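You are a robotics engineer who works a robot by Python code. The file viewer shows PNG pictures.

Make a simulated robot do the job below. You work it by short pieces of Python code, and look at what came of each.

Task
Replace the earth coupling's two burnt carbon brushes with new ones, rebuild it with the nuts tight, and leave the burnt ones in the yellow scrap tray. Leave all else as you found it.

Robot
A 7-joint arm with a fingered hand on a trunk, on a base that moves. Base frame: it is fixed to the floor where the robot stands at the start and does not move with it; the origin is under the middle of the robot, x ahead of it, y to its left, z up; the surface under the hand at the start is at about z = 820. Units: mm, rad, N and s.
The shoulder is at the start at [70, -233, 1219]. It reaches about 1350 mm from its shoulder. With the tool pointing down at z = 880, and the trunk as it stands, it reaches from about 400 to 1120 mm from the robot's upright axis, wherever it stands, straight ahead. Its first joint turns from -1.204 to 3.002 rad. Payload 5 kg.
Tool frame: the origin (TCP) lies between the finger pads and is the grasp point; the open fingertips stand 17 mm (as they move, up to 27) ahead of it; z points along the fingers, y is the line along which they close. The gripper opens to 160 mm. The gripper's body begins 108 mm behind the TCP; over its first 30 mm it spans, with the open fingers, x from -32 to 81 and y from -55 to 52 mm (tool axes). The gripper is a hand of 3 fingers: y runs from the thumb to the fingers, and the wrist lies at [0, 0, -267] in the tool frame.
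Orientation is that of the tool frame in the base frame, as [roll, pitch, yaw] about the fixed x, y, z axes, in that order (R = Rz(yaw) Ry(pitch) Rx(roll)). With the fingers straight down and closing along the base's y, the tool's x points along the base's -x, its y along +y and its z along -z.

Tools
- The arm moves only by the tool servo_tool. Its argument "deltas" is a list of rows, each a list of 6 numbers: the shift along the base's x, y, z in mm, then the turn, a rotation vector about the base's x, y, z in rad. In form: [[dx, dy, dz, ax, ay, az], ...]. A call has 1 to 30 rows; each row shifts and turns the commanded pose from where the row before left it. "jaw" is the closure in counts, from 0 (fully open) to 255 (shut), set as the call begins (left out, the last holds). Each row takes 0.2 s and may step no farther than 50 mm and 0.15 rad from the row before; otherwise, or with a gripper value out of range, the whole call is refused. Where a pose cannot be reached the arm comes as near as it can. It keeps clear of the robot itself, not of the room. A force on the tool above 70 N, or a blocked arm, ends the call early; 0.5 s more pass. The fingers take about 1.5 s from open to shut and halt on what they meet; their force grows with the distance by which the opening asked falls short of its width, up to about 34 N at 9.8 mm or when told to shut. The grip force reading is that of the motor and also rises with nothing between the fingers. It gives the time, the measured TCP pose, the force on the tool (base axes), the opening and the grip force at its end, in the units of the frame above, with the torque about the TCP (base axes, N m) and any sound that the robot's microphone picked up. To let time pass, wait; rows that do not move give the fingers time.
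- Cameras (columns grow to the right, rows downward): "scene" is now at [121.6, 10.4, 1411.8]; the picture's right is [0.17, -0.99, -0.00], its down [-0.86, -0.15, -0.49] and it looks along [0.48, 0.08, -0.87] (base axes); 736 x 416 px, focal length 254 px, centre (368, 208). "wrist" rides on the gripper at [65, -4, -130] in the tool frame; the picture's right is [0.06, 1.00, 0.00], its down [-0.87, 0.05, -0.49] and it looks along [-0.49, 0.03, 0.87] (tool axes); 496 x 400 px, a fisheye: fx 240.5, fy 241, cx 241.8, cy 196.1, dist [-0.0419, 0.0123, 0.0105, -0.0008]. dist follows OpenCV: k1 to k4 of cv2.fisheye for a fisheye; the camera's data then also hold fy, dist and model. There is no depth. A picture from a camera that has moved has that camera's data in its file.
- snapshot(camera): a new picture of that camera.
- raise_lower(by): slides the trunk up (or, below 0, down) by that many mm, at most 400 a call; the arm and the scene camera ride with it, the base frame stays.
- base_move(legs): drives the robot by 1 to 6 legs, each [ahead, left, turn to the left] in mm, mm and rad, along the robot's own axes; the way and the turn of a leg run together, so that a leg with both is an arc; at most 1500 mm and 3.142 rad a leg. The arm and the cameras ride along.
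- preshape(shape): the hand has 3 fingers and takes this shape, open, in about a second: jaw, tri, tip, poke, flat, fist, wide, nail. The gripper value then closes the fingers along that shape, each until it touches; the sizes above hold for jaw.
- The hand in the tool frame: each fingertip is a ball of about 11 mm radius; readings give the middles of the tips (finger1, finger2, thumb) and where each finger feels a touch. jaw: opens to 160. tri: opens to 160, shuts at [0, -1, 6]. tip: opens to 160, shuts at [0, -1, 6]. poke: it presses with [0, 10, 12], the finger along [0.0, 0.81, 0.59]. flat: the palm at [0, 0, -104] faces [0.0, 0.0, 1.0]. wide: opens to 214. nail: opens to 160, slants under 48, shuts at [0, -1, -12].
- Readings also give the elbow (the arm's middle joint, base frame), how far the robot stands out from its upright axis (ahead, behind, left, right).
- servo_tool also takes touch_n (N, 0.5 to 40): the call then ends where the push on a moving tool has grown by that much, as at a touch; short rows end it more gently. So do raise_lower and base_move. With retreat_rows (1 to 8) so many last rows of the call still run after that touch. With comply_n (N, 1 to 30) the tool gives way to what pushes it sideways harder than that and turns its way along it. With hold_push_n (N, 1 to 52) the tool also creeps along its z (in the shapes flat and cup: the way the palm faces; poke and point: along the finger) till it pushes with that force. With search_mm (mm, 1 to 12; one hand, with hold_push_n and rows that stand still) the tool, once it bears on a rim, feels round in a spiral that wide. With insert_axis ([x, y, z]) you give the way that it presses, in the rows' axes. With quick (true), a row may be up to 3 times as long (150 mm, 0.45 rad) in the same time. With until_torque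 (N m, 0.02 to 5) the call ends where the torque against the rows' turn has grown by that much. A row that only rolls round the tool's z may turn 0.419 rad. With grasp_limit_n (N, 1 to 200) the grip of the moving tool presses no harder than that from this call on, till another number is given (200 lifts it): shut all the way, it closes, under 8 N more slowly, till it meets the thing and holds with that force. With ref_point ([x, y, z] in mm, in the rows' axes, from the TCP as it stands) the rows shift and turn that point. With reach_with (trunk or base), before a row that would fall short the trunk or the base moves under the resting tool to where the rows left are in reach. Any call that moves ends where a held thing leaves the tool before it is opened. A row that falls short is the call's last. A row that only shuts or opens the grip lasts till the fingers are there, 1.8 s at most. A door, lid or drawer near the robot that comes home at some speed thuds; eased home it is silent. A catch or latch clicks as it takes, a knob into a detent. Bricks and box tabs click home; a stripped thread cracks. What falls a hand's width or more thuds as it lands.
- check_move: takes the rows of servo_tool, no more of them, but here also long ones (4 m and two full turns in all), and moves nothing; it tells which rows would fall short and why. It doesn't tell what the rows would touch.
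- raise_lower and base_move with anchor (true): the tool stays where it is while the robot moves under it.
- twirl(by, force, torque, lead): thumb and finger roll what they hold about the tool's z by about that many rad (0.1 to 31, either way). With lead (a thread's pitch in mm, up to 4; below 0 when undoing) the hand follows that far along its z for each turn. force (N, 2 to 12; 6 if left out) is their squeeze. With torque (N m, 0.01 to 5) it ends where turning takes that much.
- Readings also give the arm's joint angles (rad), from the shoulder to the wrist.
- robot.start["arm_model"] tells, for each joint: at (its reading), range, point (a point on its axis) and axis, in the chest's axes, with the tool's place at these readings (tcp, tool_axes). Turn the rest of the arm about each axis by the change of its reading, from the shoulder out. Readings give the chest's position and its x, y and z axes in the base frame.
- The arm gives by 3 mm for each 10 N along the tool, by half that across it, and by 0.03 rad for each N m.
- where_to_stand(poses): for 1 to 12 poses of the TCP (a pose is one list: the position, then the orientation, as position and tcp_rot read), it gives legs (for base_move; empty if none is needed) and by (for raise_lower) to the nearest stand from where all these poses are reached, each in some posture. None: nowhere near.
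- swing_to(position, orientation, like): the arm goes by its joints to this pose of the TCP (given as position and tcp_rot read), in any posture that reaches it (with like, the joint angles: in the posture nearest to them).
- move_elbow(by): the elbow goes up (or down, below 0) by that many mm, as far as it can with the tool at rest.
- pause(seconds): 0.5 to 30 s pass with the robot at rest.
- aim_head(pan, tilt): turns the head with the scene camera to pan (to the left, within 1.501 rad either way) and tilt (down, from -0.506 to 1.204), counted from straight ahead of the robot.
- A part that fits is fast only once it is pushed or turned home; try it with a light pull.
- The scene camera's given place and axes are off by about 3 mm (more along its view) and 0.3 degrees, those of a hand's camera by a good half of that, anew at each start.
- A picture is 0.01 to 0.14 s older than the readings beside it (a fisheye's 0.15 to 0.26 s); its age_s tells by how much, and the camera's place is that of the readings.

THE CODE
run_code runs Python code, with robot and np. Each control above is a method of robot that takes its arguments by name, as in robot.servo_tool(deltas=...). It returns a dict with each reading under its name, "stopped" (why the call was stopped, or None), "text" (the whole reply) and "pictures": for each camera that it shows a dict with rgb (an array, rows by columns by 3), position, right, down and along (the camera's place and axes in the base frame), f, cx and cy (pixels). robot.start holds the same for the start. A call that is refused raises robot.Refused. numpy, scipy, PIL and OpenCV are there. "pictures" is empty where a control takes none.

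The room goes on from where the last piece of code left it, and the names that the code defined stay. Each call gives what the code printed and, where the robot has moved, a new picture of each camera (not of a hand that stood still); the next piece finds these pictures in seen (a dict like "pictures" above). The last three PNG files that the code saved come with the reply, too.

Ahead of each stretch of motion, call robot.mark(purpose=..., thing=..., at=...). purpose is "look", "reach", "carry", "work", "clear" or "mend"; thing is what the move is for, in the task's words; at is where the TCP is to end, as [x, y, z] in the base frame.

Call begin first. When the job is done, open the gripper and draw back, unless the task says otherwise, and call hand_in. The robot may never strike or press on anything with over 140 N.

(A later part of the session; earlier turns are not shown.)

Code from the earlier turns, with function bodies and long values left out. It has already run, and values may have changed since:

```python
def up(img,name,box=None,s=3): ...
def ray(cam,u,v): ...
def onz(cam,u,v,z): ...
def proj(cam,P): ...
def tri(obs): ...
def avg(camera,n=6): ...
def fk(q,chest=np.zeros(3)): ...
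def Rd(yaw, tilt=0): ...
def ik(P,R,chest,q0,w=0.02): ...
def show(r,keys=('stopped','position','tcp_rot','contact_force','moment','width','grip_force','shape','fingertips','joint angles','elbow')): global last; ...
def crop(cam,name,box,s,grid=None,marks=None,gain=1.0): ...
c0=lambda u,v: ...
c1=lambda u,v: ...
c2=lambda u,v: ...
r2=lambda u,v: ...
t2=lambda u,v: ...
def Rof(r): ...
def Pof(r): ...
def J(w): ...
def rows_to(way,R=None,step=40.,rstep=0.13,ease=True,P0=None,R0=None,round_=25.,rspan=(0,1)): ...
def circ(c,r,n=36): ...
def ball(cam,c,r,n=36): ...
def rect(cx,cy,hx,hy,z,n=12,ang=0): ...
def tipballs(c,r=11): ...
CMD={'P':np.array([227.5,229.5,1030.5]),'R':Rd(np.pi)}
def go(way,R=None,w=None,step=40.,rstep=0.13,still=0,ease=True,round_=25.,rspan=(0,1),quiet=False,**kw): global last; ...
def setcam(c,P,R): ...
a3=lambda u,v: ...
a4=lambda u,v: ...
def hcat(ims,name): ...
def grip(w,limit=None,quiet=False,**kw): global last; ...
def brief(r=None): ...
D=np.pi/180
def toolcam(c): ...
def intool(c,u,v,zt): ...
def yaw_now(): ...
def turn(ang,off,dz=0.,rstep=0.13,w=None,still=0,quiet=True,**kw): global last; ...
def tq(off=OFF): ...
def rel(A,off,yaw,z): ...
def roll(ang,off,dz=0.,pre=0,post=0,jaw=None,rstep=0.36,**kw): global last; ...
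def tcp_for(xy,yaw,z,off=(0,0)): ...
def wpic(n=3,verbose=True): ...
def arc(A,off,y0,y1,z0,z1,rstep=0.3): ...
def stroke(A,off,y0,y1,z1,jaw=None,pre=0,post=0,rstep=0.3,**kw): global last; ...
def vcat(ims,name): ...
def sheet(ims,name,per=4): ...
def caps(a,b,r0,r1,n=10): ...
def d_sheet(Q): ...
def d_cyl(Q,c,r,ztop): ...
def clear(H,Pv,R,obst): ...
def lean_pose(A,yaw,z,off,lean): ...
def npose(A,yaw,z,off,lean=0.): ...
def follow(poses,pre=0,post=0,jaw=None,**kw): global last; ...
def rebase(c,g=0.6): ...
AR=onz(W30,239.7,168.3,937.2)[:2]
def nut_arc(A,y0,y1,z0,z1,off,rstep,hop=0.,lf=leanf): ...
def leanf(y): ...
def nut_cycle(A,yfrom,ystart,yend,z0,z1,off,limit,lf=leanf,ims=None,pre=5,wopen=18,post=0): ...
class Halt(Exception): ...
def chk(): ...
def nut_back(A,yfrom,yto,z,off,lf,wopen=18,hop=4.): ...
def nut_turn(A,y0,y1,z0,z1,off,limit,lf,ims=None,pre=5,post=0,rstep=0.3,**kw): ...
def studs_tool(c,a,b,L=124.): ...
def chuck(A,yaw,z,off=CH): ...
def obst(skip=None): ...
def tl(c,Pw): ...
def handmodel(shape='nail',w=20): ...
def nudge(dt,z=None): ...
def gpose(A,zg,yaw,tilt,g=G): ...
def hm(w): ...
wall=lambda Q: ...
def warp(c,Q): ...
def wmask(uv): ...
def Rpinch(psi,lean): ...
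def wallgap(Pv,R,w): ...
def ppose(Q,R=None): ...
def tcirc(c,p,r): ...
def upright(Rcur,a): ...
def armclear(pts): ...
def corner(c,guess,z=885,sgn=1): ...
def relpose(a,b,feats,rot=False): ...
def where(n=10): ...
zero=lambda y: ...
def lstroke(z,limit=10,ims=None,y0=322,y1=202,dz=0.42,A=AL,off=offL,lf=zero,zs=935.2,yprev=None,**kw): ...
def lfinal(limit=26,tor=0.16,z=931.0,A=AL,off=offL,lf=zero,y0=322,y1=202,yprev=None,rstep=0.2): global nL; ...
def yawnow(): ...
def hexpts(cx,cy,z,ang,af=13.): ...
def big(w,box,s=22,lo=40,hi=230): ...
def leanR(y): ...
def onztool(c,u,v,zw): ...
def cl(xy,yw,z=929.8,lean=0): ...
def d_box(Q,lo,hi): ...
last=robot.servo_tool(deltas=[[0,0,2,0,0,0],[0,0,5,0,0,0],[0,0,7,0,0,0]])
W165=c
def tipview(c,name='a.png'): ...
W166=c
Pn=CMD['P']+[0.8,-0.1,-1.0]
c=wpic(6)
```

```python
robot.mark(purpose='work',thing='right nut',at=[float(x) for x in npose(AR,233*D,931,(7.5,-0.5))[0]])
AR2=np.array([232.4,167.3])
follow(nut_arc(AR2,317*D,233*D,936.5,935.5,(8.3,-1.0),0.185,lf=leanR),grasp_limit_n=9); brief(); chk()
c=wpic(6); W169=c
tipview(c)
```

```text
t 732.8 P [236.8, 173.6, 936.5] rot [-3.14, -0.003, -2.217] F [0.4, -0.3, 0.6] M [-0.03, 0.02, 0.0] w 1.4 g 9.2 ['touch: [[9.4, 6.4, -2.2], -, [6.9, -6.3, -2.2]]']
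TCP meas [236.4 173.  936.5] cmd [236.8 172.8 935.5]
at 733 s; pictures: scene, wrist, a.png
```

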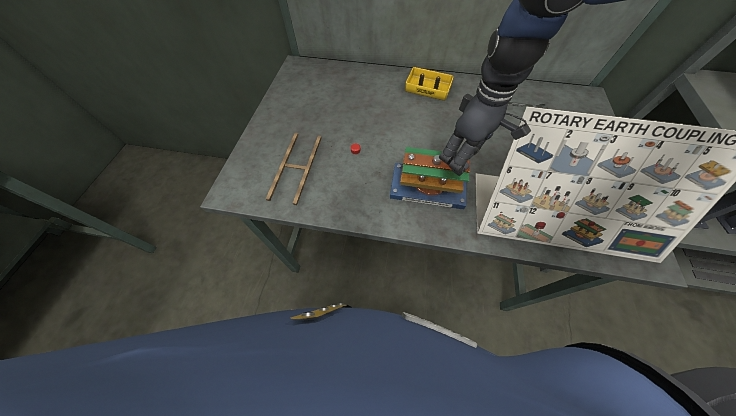

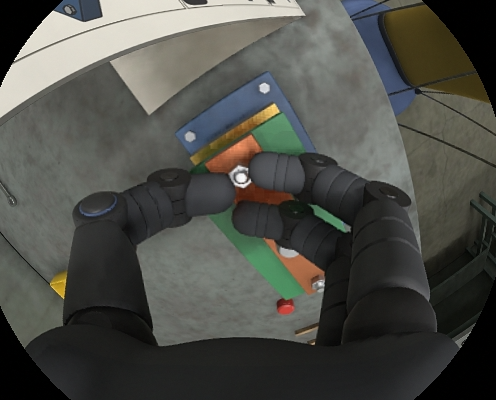

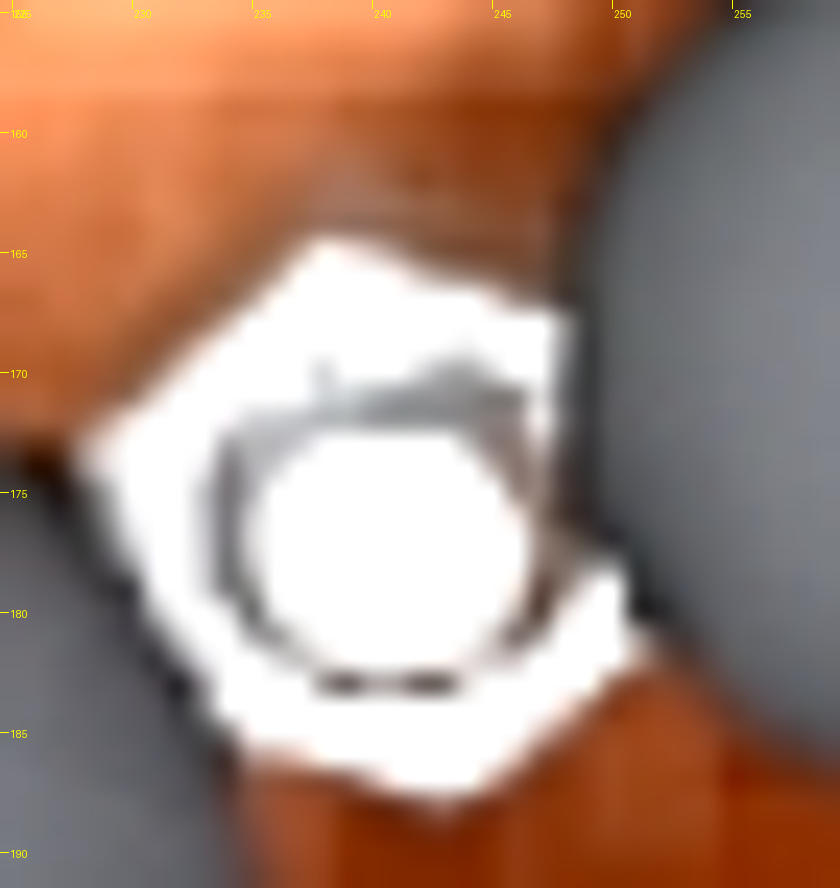

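```python
offR=(7.6,-0.6); zR=935.9; nR=1
def rstroke(ims,**kw):
    global zR,nR
    lstroke(max(zR,932.3),ims=ims,y0=317,y1=233,dz=0.28 if zR>932.3 else 0.,A=AR2,off=offR,lf=leanf,zs=936.3,**kw); zR-=0.28; nR+=1
ims=[]
try:
    for k in range(4): rstroke(ims)
finally:
    hcat(ims,'a.png'); print(nR,zR)
```

```text
z 935.6 | t 739.1 P [236.0, 170.7, 936.0] rot [3.135, -0.003, -2.215] F [-0.9, -7.5, 3.5] M [-0.01, 0.03, 0.0] w 1.2 g 9.8 ['touch: [[8.4, 5.8, -1.4], -, [1.7, -4.9, -3.6]]']
z 934.9 | t 746.0 P [237.2, 171.5, 937.3] rot [3.136, -0.005, -2.215] F [0.1, -6.3, 1.0] M [-0.02, 0.04, 0.01] w 0.5 g 10.1 ['touch: [[10.3, 5.5, -1.9], -, [1.7, -6.6, -2.0]]']
z 936.3 | t 752.0 P [236.8, 173.4, 934.2] rot [3.14, -0.001, -2.219] F [2.2, -2.2, -0.1] M [0.02, 0.02, 0.05] w 1.6 g 9.6 ['touch: [[9.5, 5.9, -2.1], -, [6.5, -7.4, -1.8]]']
z 935.1 | t 757.7 P [236.0, 171.9, 936.2] rot [3.138, -0.005, -2.221] F [-1.0, -3.3, -1.1] M [0.01, -0.02, 0.01] w 1.5 g 9.8 ['touch: [[9.1, 6.7, -2.1], -, [6.7, -5.5, -2.5]]']
5 934.7800000000001
at 758 s; pictures: scene, wrist, a.png
```

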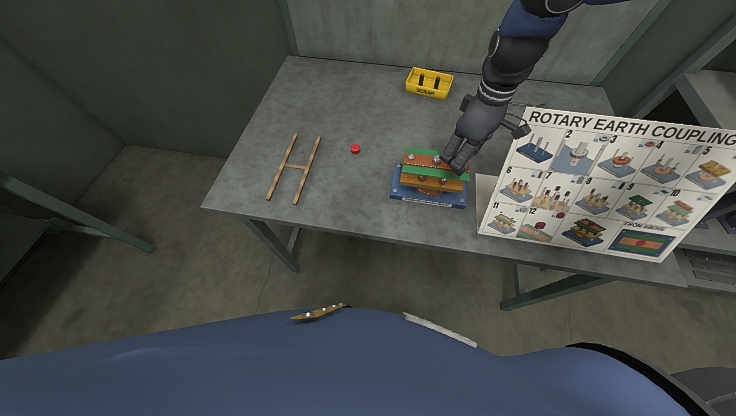

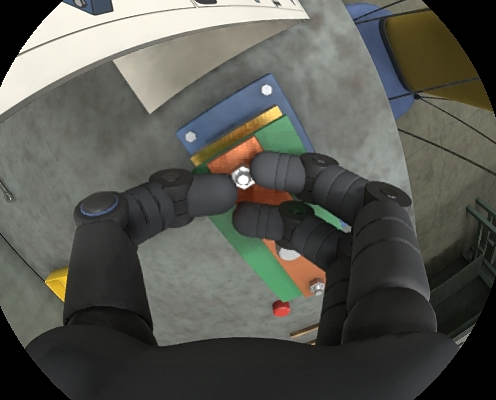

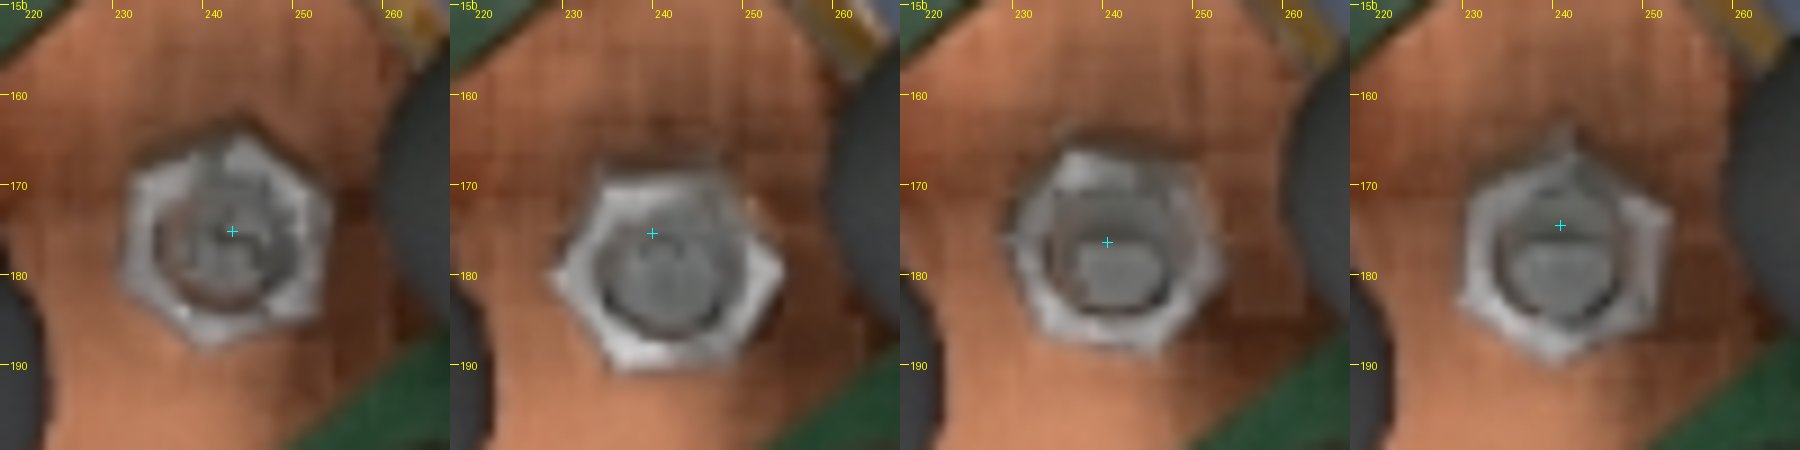

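```python
AR2=np.array([232.4,166.8])
ims=[]
try:
    for k in range(4): rstroke(ims)
    ims2=[]
    for k in range(4): rstroke(ims2)
finally:
    hcat(ims,'a.png'); print(nR,zR)
    if ims2: hcat(ims2,'b.png')
```

```text
z 936.0 | t 763.1 P [236.2, 172.4, 935.3] rot [3.14, -0.005, -2.217] F [-1.2, -7.0, 2.4] M [0.01, -0.02, 0.03] w 2.6 g 9.3 ['touch: [[9.0, 7.4, -2.6], -, [2.2, -6.5, -2.9]]']
z 935.0 | t 769.3 P [236.0, 171.0, 934.7] rot [3.141, -0.01, -2.221] F [0.9, -3.2, 1.4] M [0.0, 0.04, 0.02] w 1.1 g 10.3 ['touch: [[9.4, 7.3, -1.2], -, [5.3, -5.6, -1.8]]']
z 936.8 | t 774.6 P [237.3, 172.2, 934.4] rot [3.135, -0.005, -2.221] F [-0.5, 0.1, 4.3] M [0.0, 0.01, 0.03] w 2.9 g 10.4 ['touch: [[9.0, 7.1, -1.9], -, [7.4, -6.2, -3.4]]']
z 935.7 | t 780.3 P [236.2, 170.8, 932.5] rot [3.135, -0.006, -2.221] F [-3.1, -6.4, 2.2] M [-0.04, 0.01, 0.05] w 2.7 g 8.7 ['touch: [[8.1, 5.5, -2.0], -, [3.7, -6.2, -4.9]]']
z 935.8 | t 786.2 P [235.0, 170.6, 933.7] rot [3.138, -0.007, -2.21] F [-4.6, -10.3, 6.1] M [-0.02, -0.04, 0.02] w 2.4 g 10.0 ['touch: [[8.8, 4.2, -2.9], -, [1.0, -5.1, -5.5]]']
z 934.4 | t 792.8 P [238.5, 170.4, 933.7] rot [3.141, -0.003, -2.217] F [-1.6, -7.6, 0.7] M [-0.01, -0.04, 0.03] w 1.9 g 9.6 ['touch: [[9.3, 5.8, -1.0], -, [3.0, -5.6, -2.8]]']
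z 935.3 | t 799.0 P [237.8, 171.2, 935.0] rot [-3.141, -0.008, -2.221] F [-2.5, -4.1, 0.4] M [-0.01, 0.01, 0.02] w 1.8 g 10.5 ['touch: [[8.8, 6.9, -0.9], -, [6.7, -5.7, -2.7]]']
z 935.6 | t 804.6 P [235.8, 170.5, 933.1] rot [3.139, -0.007, -2.212] F [-1.2, -8.8, 2.5] M [-0.03, -0.01, 0.06] w 2.8 g 10.0 ['touch: [[9.0, 6.2, -1.5], -, [2.8, -6.3, -3.5]]']
13 932.5400000000003
at 805 s; pictures: scene, wrist, a.png, b.png
```

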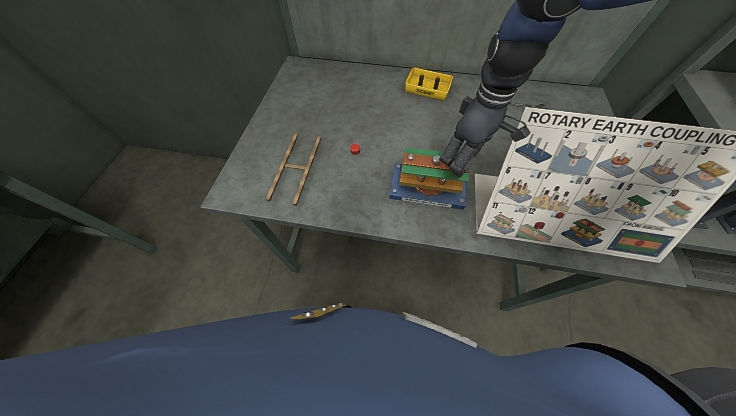

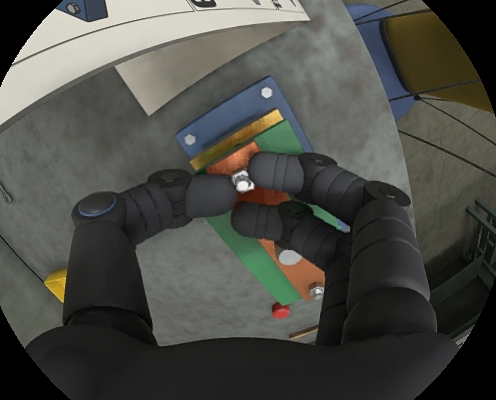

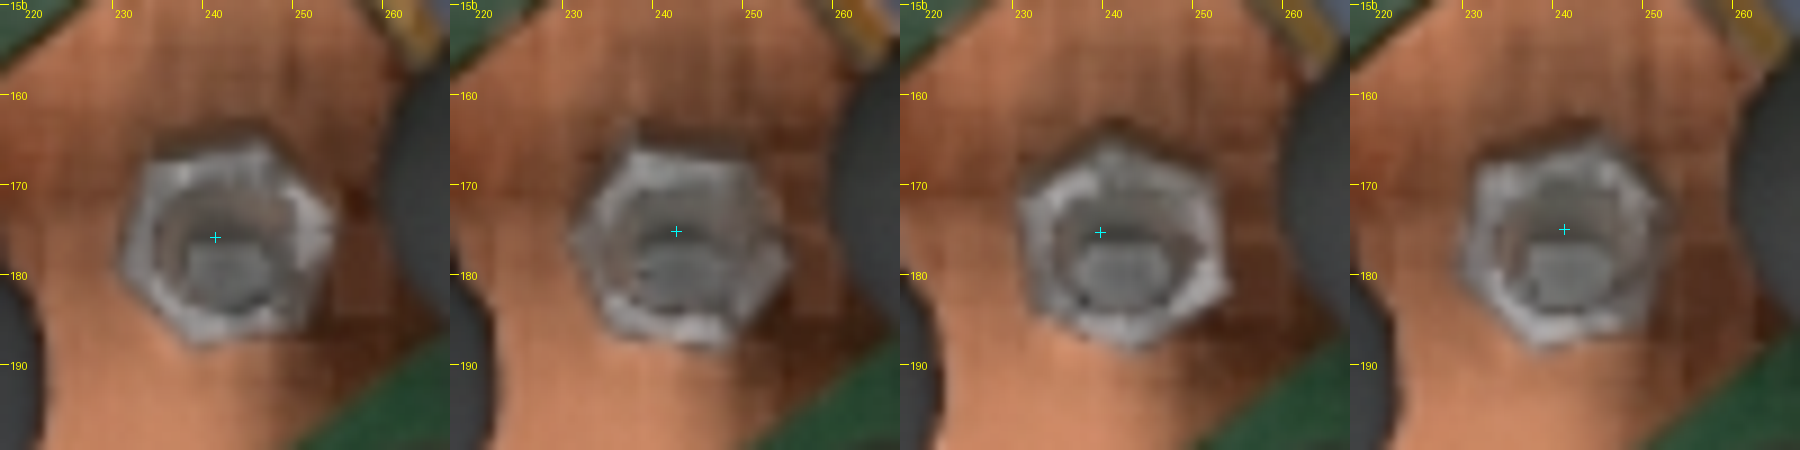

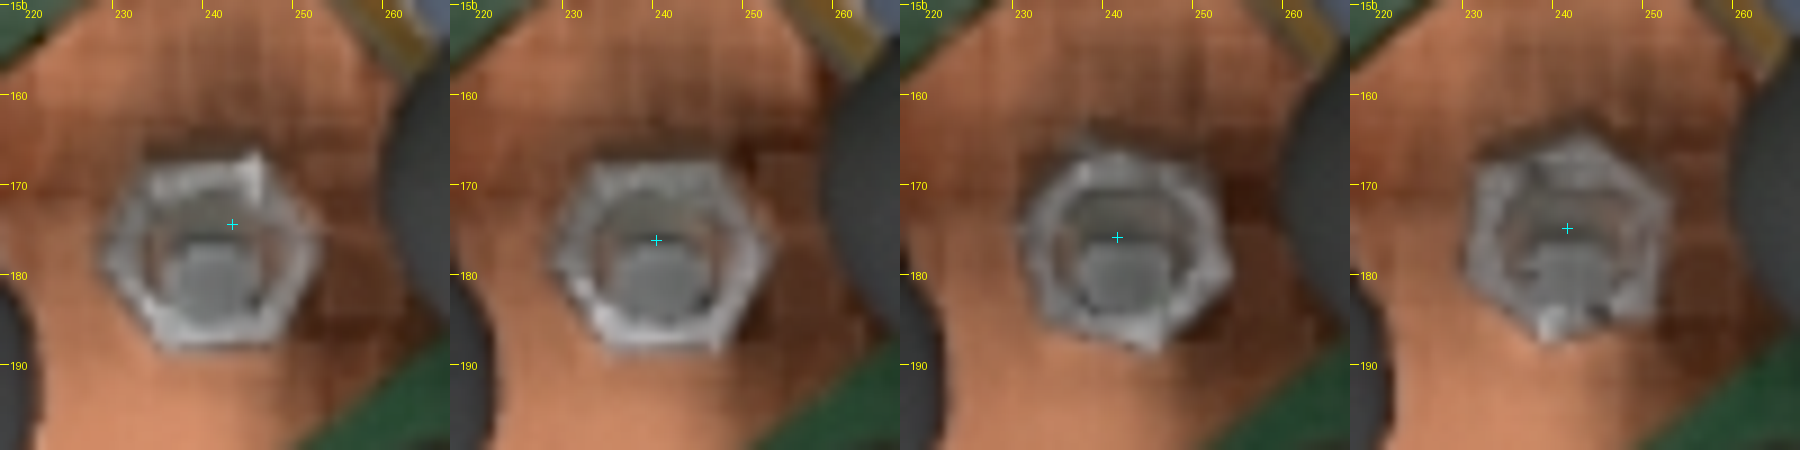

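```python
AR2=np.array([232.4,167.7]); offR=(8.0,-0.6)
ims=[]
try:
    for k in range(4): rstroke(ims,limit=13,until_torque=0.15)
except Halt as e: print('halt',e)
finally:
    hcat(ims,'a.png'); print(nR,zR)
```

```text
z 934.5 | t 810.9 P [237.2, 171.9, 933.8] rot [3.133, -0.007, -2.218] F [0.2, -3.9, 5.3] M [-0.02, 0.05, -0.01] w 0.9 g 13.2 ['touch: [[9.5, 7.5, -0.9], -, [3.9, -5.2, -1.8]]']
z 936.7 | t 817.1 P [238.4, 173.9, 932.4] rot [3.141, -0.005, -2.22] F [1.9, -4.7, 4.0] M [-0.05, 0.01, 0.05] w 0.5 g 12.2 ['touch: [[9.2, 7.1, -2.2], -, [6.8, -5.1, -2.0]]']
z 935.7 | t 823.0 P [238.0, 174.0, 931.7] rot [3.138, -0.007, -2.221] F [2.6, -5.4, 3.6] M [0.0, 0.01, 0.08] w 1.0 g 13.3 ['touch: [[9.3, 7.6, -2.2], -, [7.2, -6.2, -2.0]]']
z 935.3 | t 829.1 P [236.8, 170.8, 933.1] rot [3.138, -0.003, -2.22] F [0.2, -8.0, 2.2] M [-0.03, 0.07, 0.03] w 2.2 g 12.8 ['touch: [[8.5, 6.9, -1.5], -, [1.8, -6.2, -3.4]]']
17 931.4200000000004
at 829 s; pictures: scene, wrist, a.png
```

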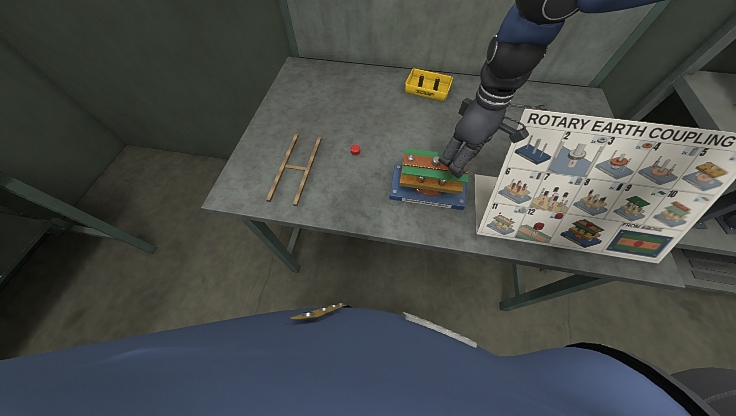

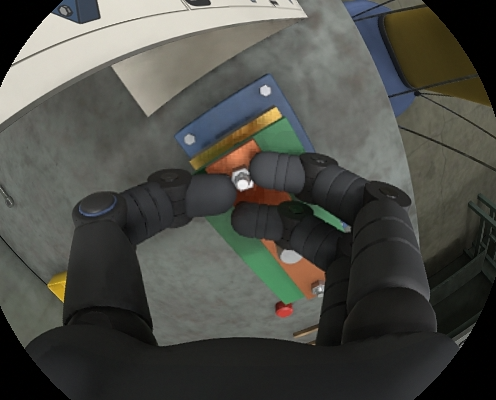

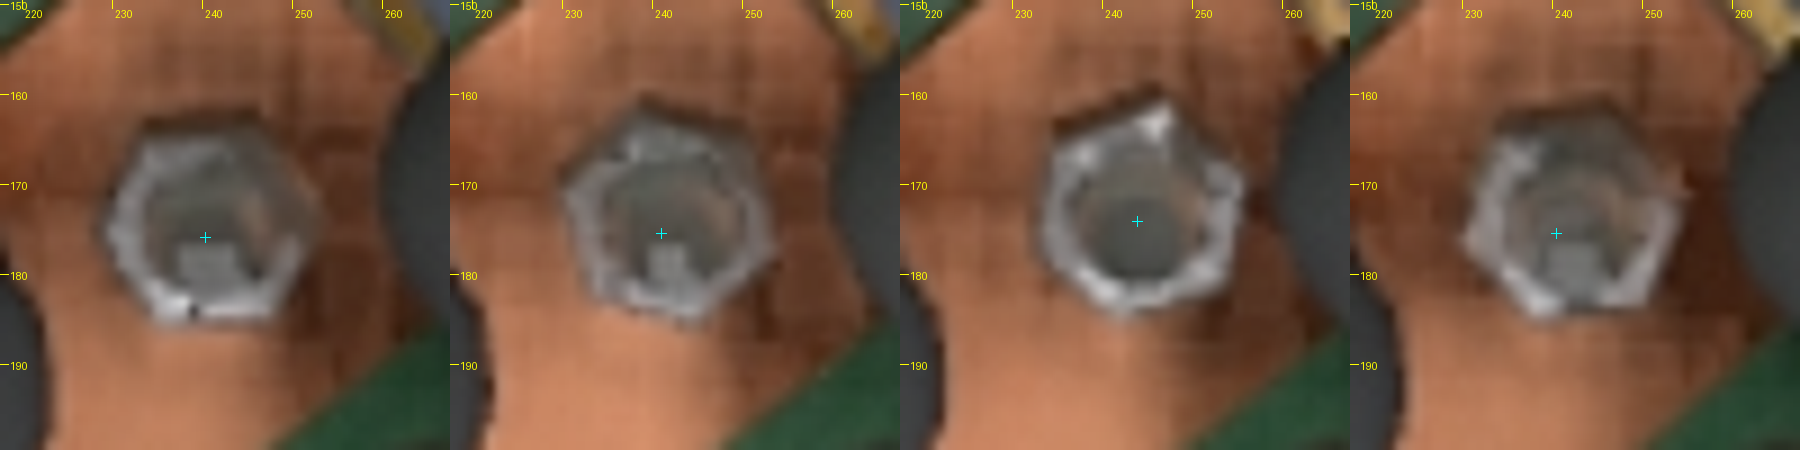

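```python
ims=[]
try:
    for k in range(4): rstroke(ims,limit=20,until_torque=0.16,rstep=0.21)
except Halt as e: print('halt',e)
finally:
    hcat(ims,'a.png'); print(nR,zR,'tq',tq(offR))
```

```text
z 935.8 | t 835.6 P [238.4, 171.7, 934.4] rot [3.139, -0.009, -2.212] F [3.6, -8.5, 5.2] M [-0.04, 0.04, 0.12] w 0.0 g 20.2 ['touch: [[8.8, 7.8, -1.8], -, [5.4, -6.0, -0.8]]']
z 937.1 | t 842.4 P [239.1, 172.6, 932.5] rot [3.141, -0.002, -2.212] F [0.7, -4.0, 4.9] M [-0.03, 0.06, 0.15] w 0.0 g 20.1 ['touch: [[9.6, 8.1, -0.5], -, [5.6, -6.0, -2.5]]']
z 934.5 | t 848.8 P [237.1, 173.9, 932.1] rot [-3.141, -0.057, -1.878] F [1.6, 0.9, 0.7] M [0.0, 0.03, 0.01] w 0.2 g 20.2 ['touch: [[9.2, 8.9, 0.0], -, [6.1, -4.8, -2.1]]', 'stopped in row 11: the torque grew by the amount asked; the commanded pose is now the measured one']
t 848.8 P [237.1, 173.9, 932.1] rot [-3.141, -0.057, -1.878] F [1.6, 0.9, 0.7] M [0.0, 0.03, 0.01] w 0.2 g 20.2 ['touch: [[9.2, 8.9, 0.0], -, [6.1, -4.8, -2.1]]', 'stopped in row 11: the torque grew by the amount asked; the commanded pose is now the measured one']
halt stopped in row 11: the torque grew by the amount asked; the commanded pose is now the measured one
19 930.8600000000005 tq -0.001
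at 849 s; pictures: scene, wrist, a.png
```

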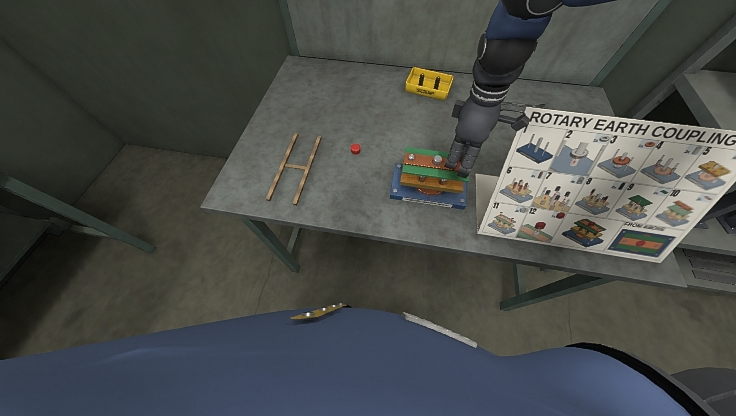

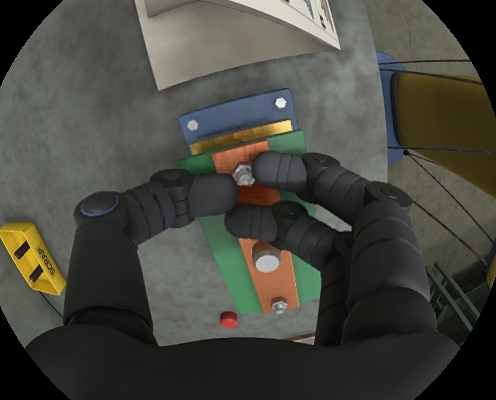

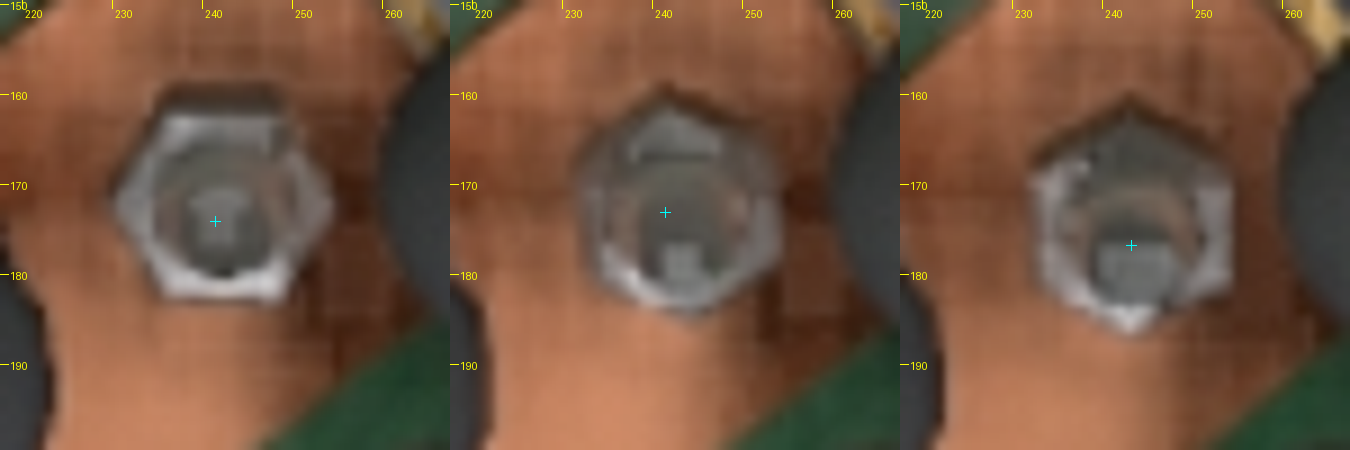

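```python
c=wpic(8); W170=c
big(c,(226,155,262,192),24,30,220).save('a.png')
```

```text
TCP meas [237.  173.5 932.3] cmd [237.1 173.9 932.1]
at 849 s; pictures: a.png
```

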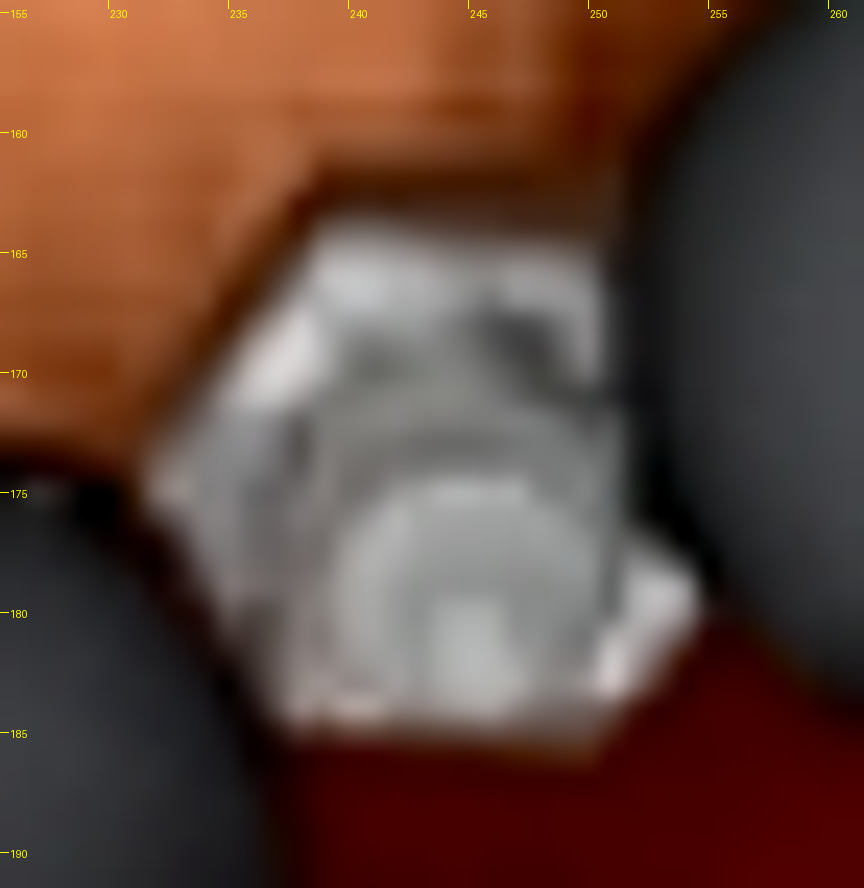

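```python
print(onz(c,244.4,175,937.2),intool(c,244.4,175,-4.7))
y=yawnow(); print(y/D)
offF=(7.8,0.4); AF=np.array([232.4,167.3])
Pn,Rn=npose(AF,y,931.5,offF,leanf(y)); print(Pn,CMD['P'])
follow([(Pn,Rn)],post=3,jaw=255,grasp_limit_n=34); brief(); chk(); print('tq',tq(offF))
ims=[crop(wpic(2,False),None,(218,150,268,200),7,10,gain=1.2)]
for k in range(3):
    y=yawnow()
    follow(nut_arc(AF,y,y-6.4*D,931.3,931.2,offF,0.1)); brief(); chk(); t=tq(offF); print('tq',t)
    ims.append(crop(wpic(2,False),None,(218,150,268,200),7,10,gain=1.2))
    if t>0.22: break
hcat(ims,'a.png')
```

```text
[232.745 167.614 937.2  ] [ 8.519  1.031 -4.7  ]
252.39852607443137
[235.795 172.711 931.175] [237.1 173.9 932.1]
t 849.7 P [237.2, 173.9, 932.6] rot [-3.14, -0.054, -1.876] F [6.5, 5.0, 3.6] M [-0.02, 0.04, 0.08] w 0.2 g 34.2 ['mean force: [6.51, 3.75, 3.17]', 'touch: [[8.3, 8.6, -0.1], -, [4.3, -5.6, -3.6]]']
tq 0.046
t 850.6 P [237.4, 173.8, 934.8] rot [3.141, -0.016, -1.981] F [7.7, 2.0, 4.6] M [-0.05, 0.07, 0.14] w 0.2 g 33.7 ['touch: [[9.3, 9.0, 0.6], -, [4.7, -5.3, -1.9]]']
tq 0.093
t 851.3 P [239.1, 173.2, 934.0] rot [-3.141, -0.004, -2.094] F [9.0, 1.2, 5.9] M [-0.1, 0.08, 0.25] w 0.2 g 33.6 ['touch: [[9.6, 9.0, 0.4], -, [5.0, -4.9, -1.6]]']
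tq 0.196
t 852.0 P [240.1, 172.4, 934.4] rot [-3.141, 0.0, -2.206] F [5.3, -0.1, 2.6] M [-0.04, 0.03, 0.23] w 0.2 g 34.0 ['touch: [[8.6, 9.0, 0.6], -, [5.3, -4.3, -2.0]]']
tq 0.197
at 852 s; pictures: scene, wrist, a.png
```

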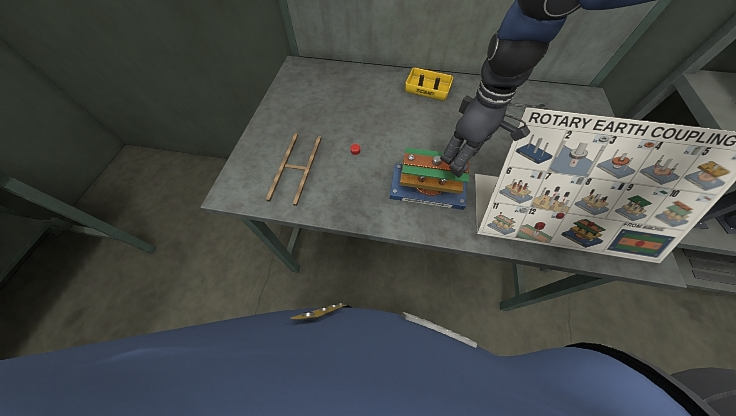

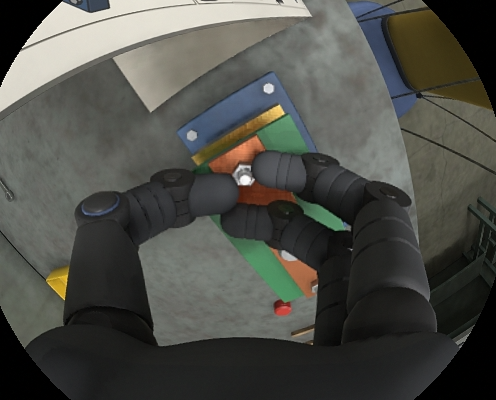

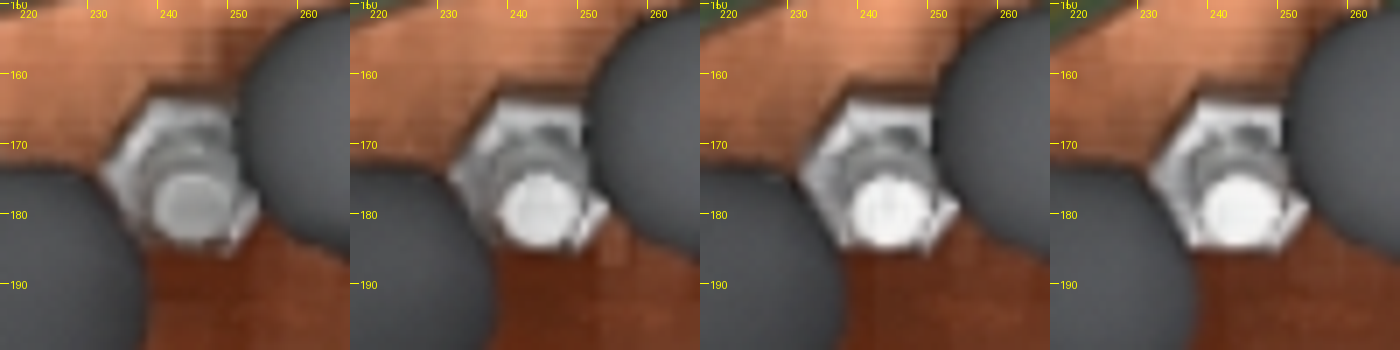

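```python
y=yawnow()
follow(nut_arc(AF,y,y-7*D,931.2,931.2,offF,0.07)); brief(); chk(); print('tq',tq(offF))
ims.append(crop(wpic(2,False),None,(218,150,268,200),7,10,gain=1.2)); hcat(ims,'a.png')
```

```text
t 852.6 P [239.4, 170.9, 933.2] rot [3.141, 0.0, -2.325] F [6.7, -0.9, 2.4] M [-0.08, 0.01, 0.26] w 0.2 g 33.7 ['touch: [[8.4, 9.0, 1.6], -, [5.1, -5.1, -1.5]]']
tq 0.219
at 853 s; pictures: scene, wrist, a.png
```

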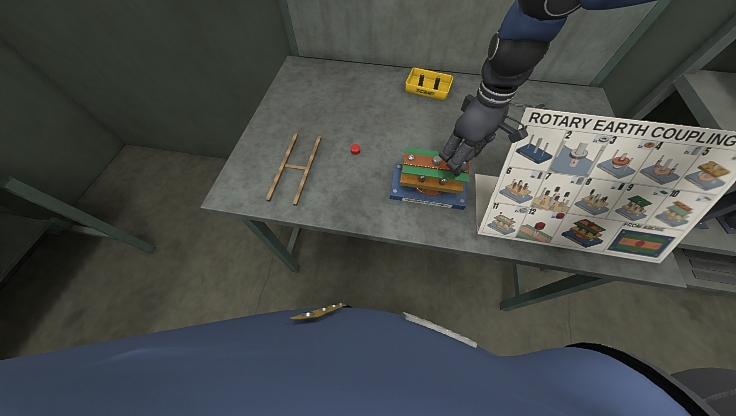

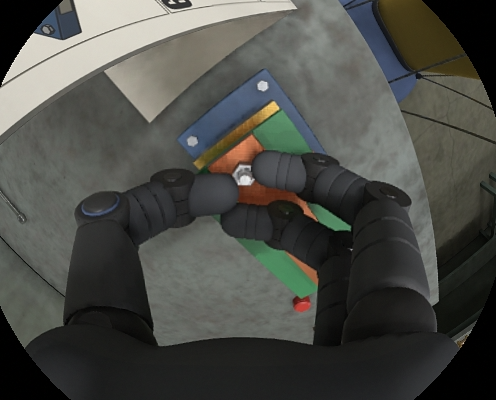

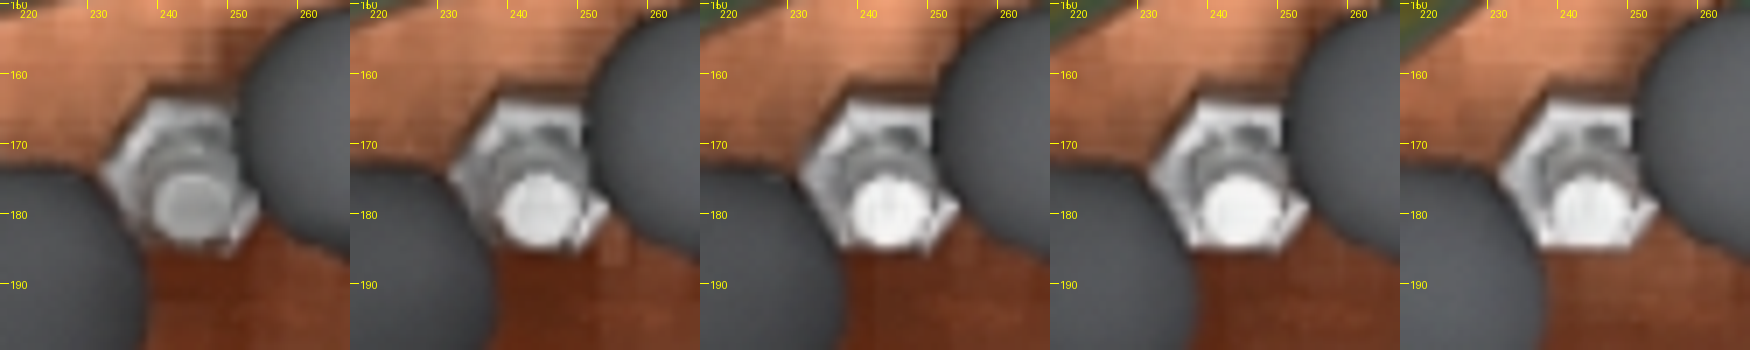

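```python
y=yawnow()/D
up=npose(AF,y*D,936.6,offF,0.); here=(CMD['P'].copy(),CMD['R'].copy())
follow([here,here,here,up]+nut_arc(AF,y*D,291*D,936.6,936.6,offF,0.28),jaw=J(16)); brief(); chk()
offF=(7.4,-0.2)
follow([npose(AF,291*D,933.5,offF,leanf(291*D)),npose(AF,291*D,931.8,offF,leanf(291*D))]); brief(); chk()
c=wpic(6); W171=c
big(c,(224,155,260,192),24,30,200).save('a.png')
```

```text
t 856.5 P [230.5, 172.9, 937.1] rot [-3.141, -0.073, -1.203] F [-0.6, -0.2, 0.1] M [0.0, 0.02, 0.0] w 15.9 g 0.0 []
t 857.1 P [230.6, 172.9, 932.8] rot [-3.136, -0.092, -1.204] F [-0.7, 0.4, -0.8] M [0.0, -0.01, 0.0] w 15.9 g 0.0 []
TCP meas [230.9 172.1 932.8] cmd [231.4 172.8 931.2]
at 857 s; pictures: scene, wrist, a.png
```

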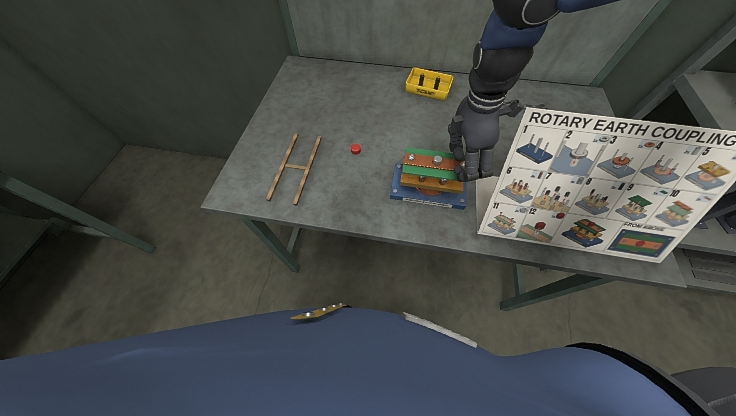

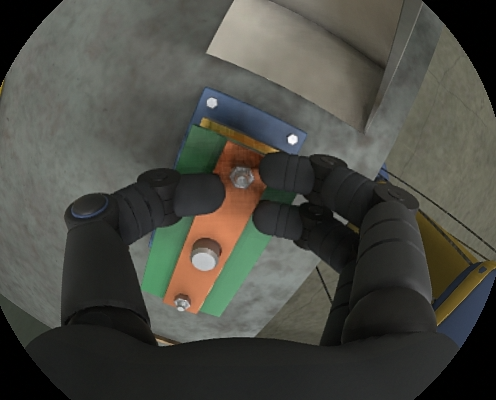

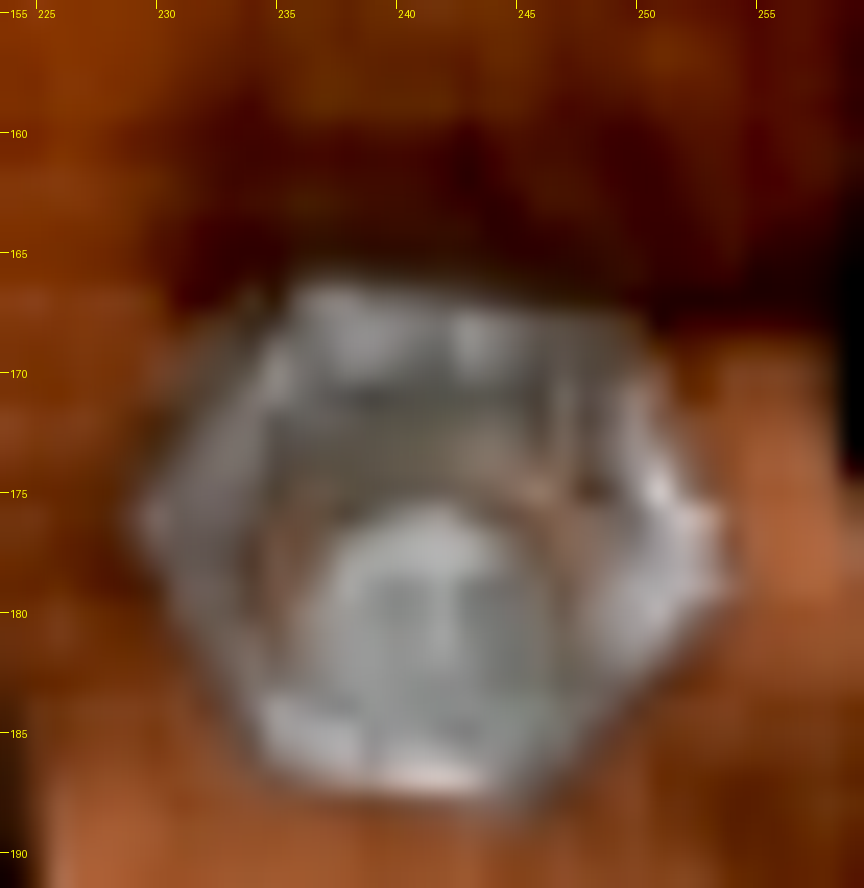

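```python
follow([npose(AF,291*D,931.3,offF,leanf(291*D))],post=6,jaw=255,grasp_limit_n=34); brief(); chk(); print('tq',tq(offF))
ims=[crop(wpic(2,False),None,(220,152,266,198),6,10,gain=1.3)]
for k in range(6):
    y=yawnow()
    follow(nut_arc(AF,y,y-8*D,931.3,931.3,offF,0.145)); brief(); chk(); t=tq(offF); print('tq',t)
    ims.append(crop(wpic(2,False),None,(220,152,266,198),6,10,gain=1.3))
    if t>0.29 or 'touch' not in last['text'] or np.linalg.norm(last['contact_force'])>18: break
hcat(ims,'a.png')
```

```text
t 859.5 P [232.6, 173.7, 933.9] rot [-3.136, -0.092, -1.204] F [4.7, 2.5, 3.9] M [-0.05, 0.03, 0.0] w 0.1 g 34.2 ['mean force: [3.71, 1.7, 3.08]', 'touch: [[9.0, 7.0, 0.6], -, [4.6, -5.7, -2.8]]']
tq -0.039
t 860.1 P [232.4, 172.6, 934.3] rot [-3.14, -0.075, -1.339] F [7.0, -1.2, 6.0] M [-0.08, 0.03, 0.01] w 0.1 g 34.0 ['touch: [[9.6, 6.2, 0.3], -, [1.6, -6.2, -2.3]]']
tq -0.038
t 860.6 P [235.1, 171.8, 934.0] rot [-3.14, -0.08, -1.485] F [6.3, -4.8, 5.7] M [-0.05, 0.04, 0.01] w 0.1 g 34.3 ['touch: [[8.6, 6.4, -0.5], -, [0.1, -6.4, -3.2]]']
tq -0.032
t 861.3 P [234.8, 171.1, 934.1] rot [-3.141, -0.073, -1.624] F [4.9, -6.3, 6.5] M [-0.05, 0.05, -0.02] w 0.1 g 33.7 ['touch: [[9.2, 4.9, 0.4], -, [-1.5, -5.7, -4.1]]']
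tq -0.057
t 861.9 P [235.2, 170.2, 934.6] rot [-3.137, -0.054, -1.765] F [4.4, -8.7, 6.4] M [0.01, 0.01, -0.05] w 0.1 g 34.4 ['touch: [[10.1, 4.4, -1.1], -, [-2.1, -5.7, -4.0]]']
tq -0.093
t 862.6 P [236.2, 169.0, 933.9] rot [-3.136, -0.036, -1.901] F [5.5, -16.0, 6.3] M [-0.03, -0.01, 0.12] w 0.1 g 33.9 ['touch: [[8.8, 3.5, -1.2], -, [2.1, -4.8, -3.2]]']
tq 0.046
at 863 s; pictures: scene, wrist, a.png
```

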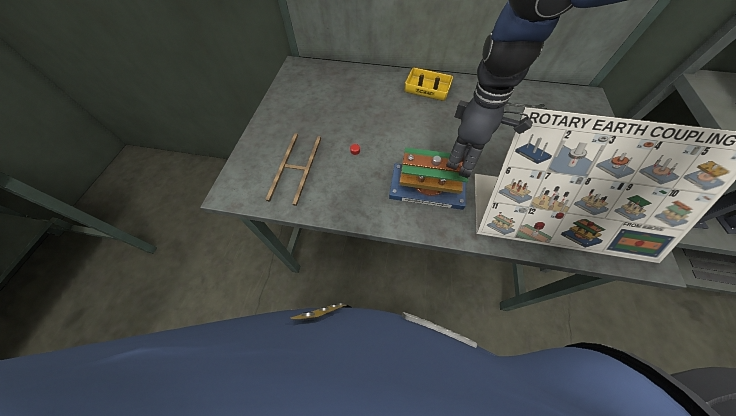

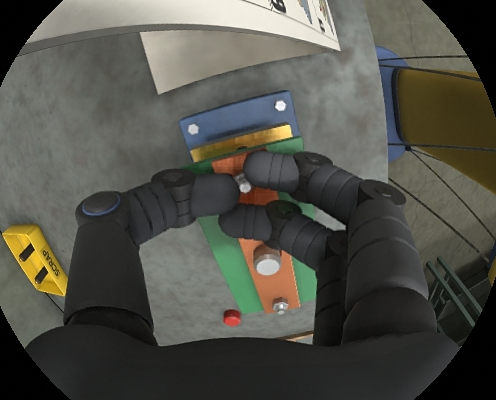

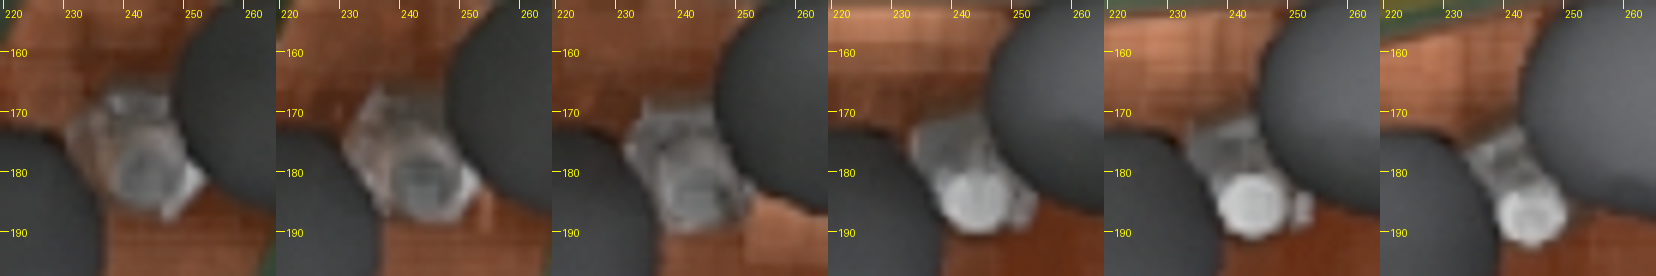

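```python
robot.mark(purpose='mend',thing='right nut',at=[float(x) for x in npose(AF,291*D,931,(8.9,0.4),leanf(291*D))[0]])
y=yawnow()/D; offF=(9.0,0.3)
here=(CMD['P'].copy(),CMD['R'].copy()); up=npose(AF,y*D,936.3,offF,leanf(y*D))
follow([here,here,here,up]+nut_arc(AF,y*D,292*D,936.3,936.3,offF,0.25)+[npose(AF,292*D,933,offF,leanf(292*D)),npose(AF,292*D,931.2,offF,leanf(292*D))],jaw=J(16)); brief(); chk()
c=wpic(6); W172=c
hcat([big(W171,(224,155,260,192),20,30,200),big(c,(224,155,260,192),20,30,200)],'a.png')
```

```text
t 866.9 P [230.3, 173.7, 931.9] rot [3.139, -0.093, -1.183] F [-0.4, -1.1, 0.4] M [0.07, 0.03, 0.01] w 15.5 g 0.0 []
TCP meas [230.5 172.7 931.6] cmd [231.1 174.4 930.5]
at 867 s; pictures: scene, wrist, a.png
```

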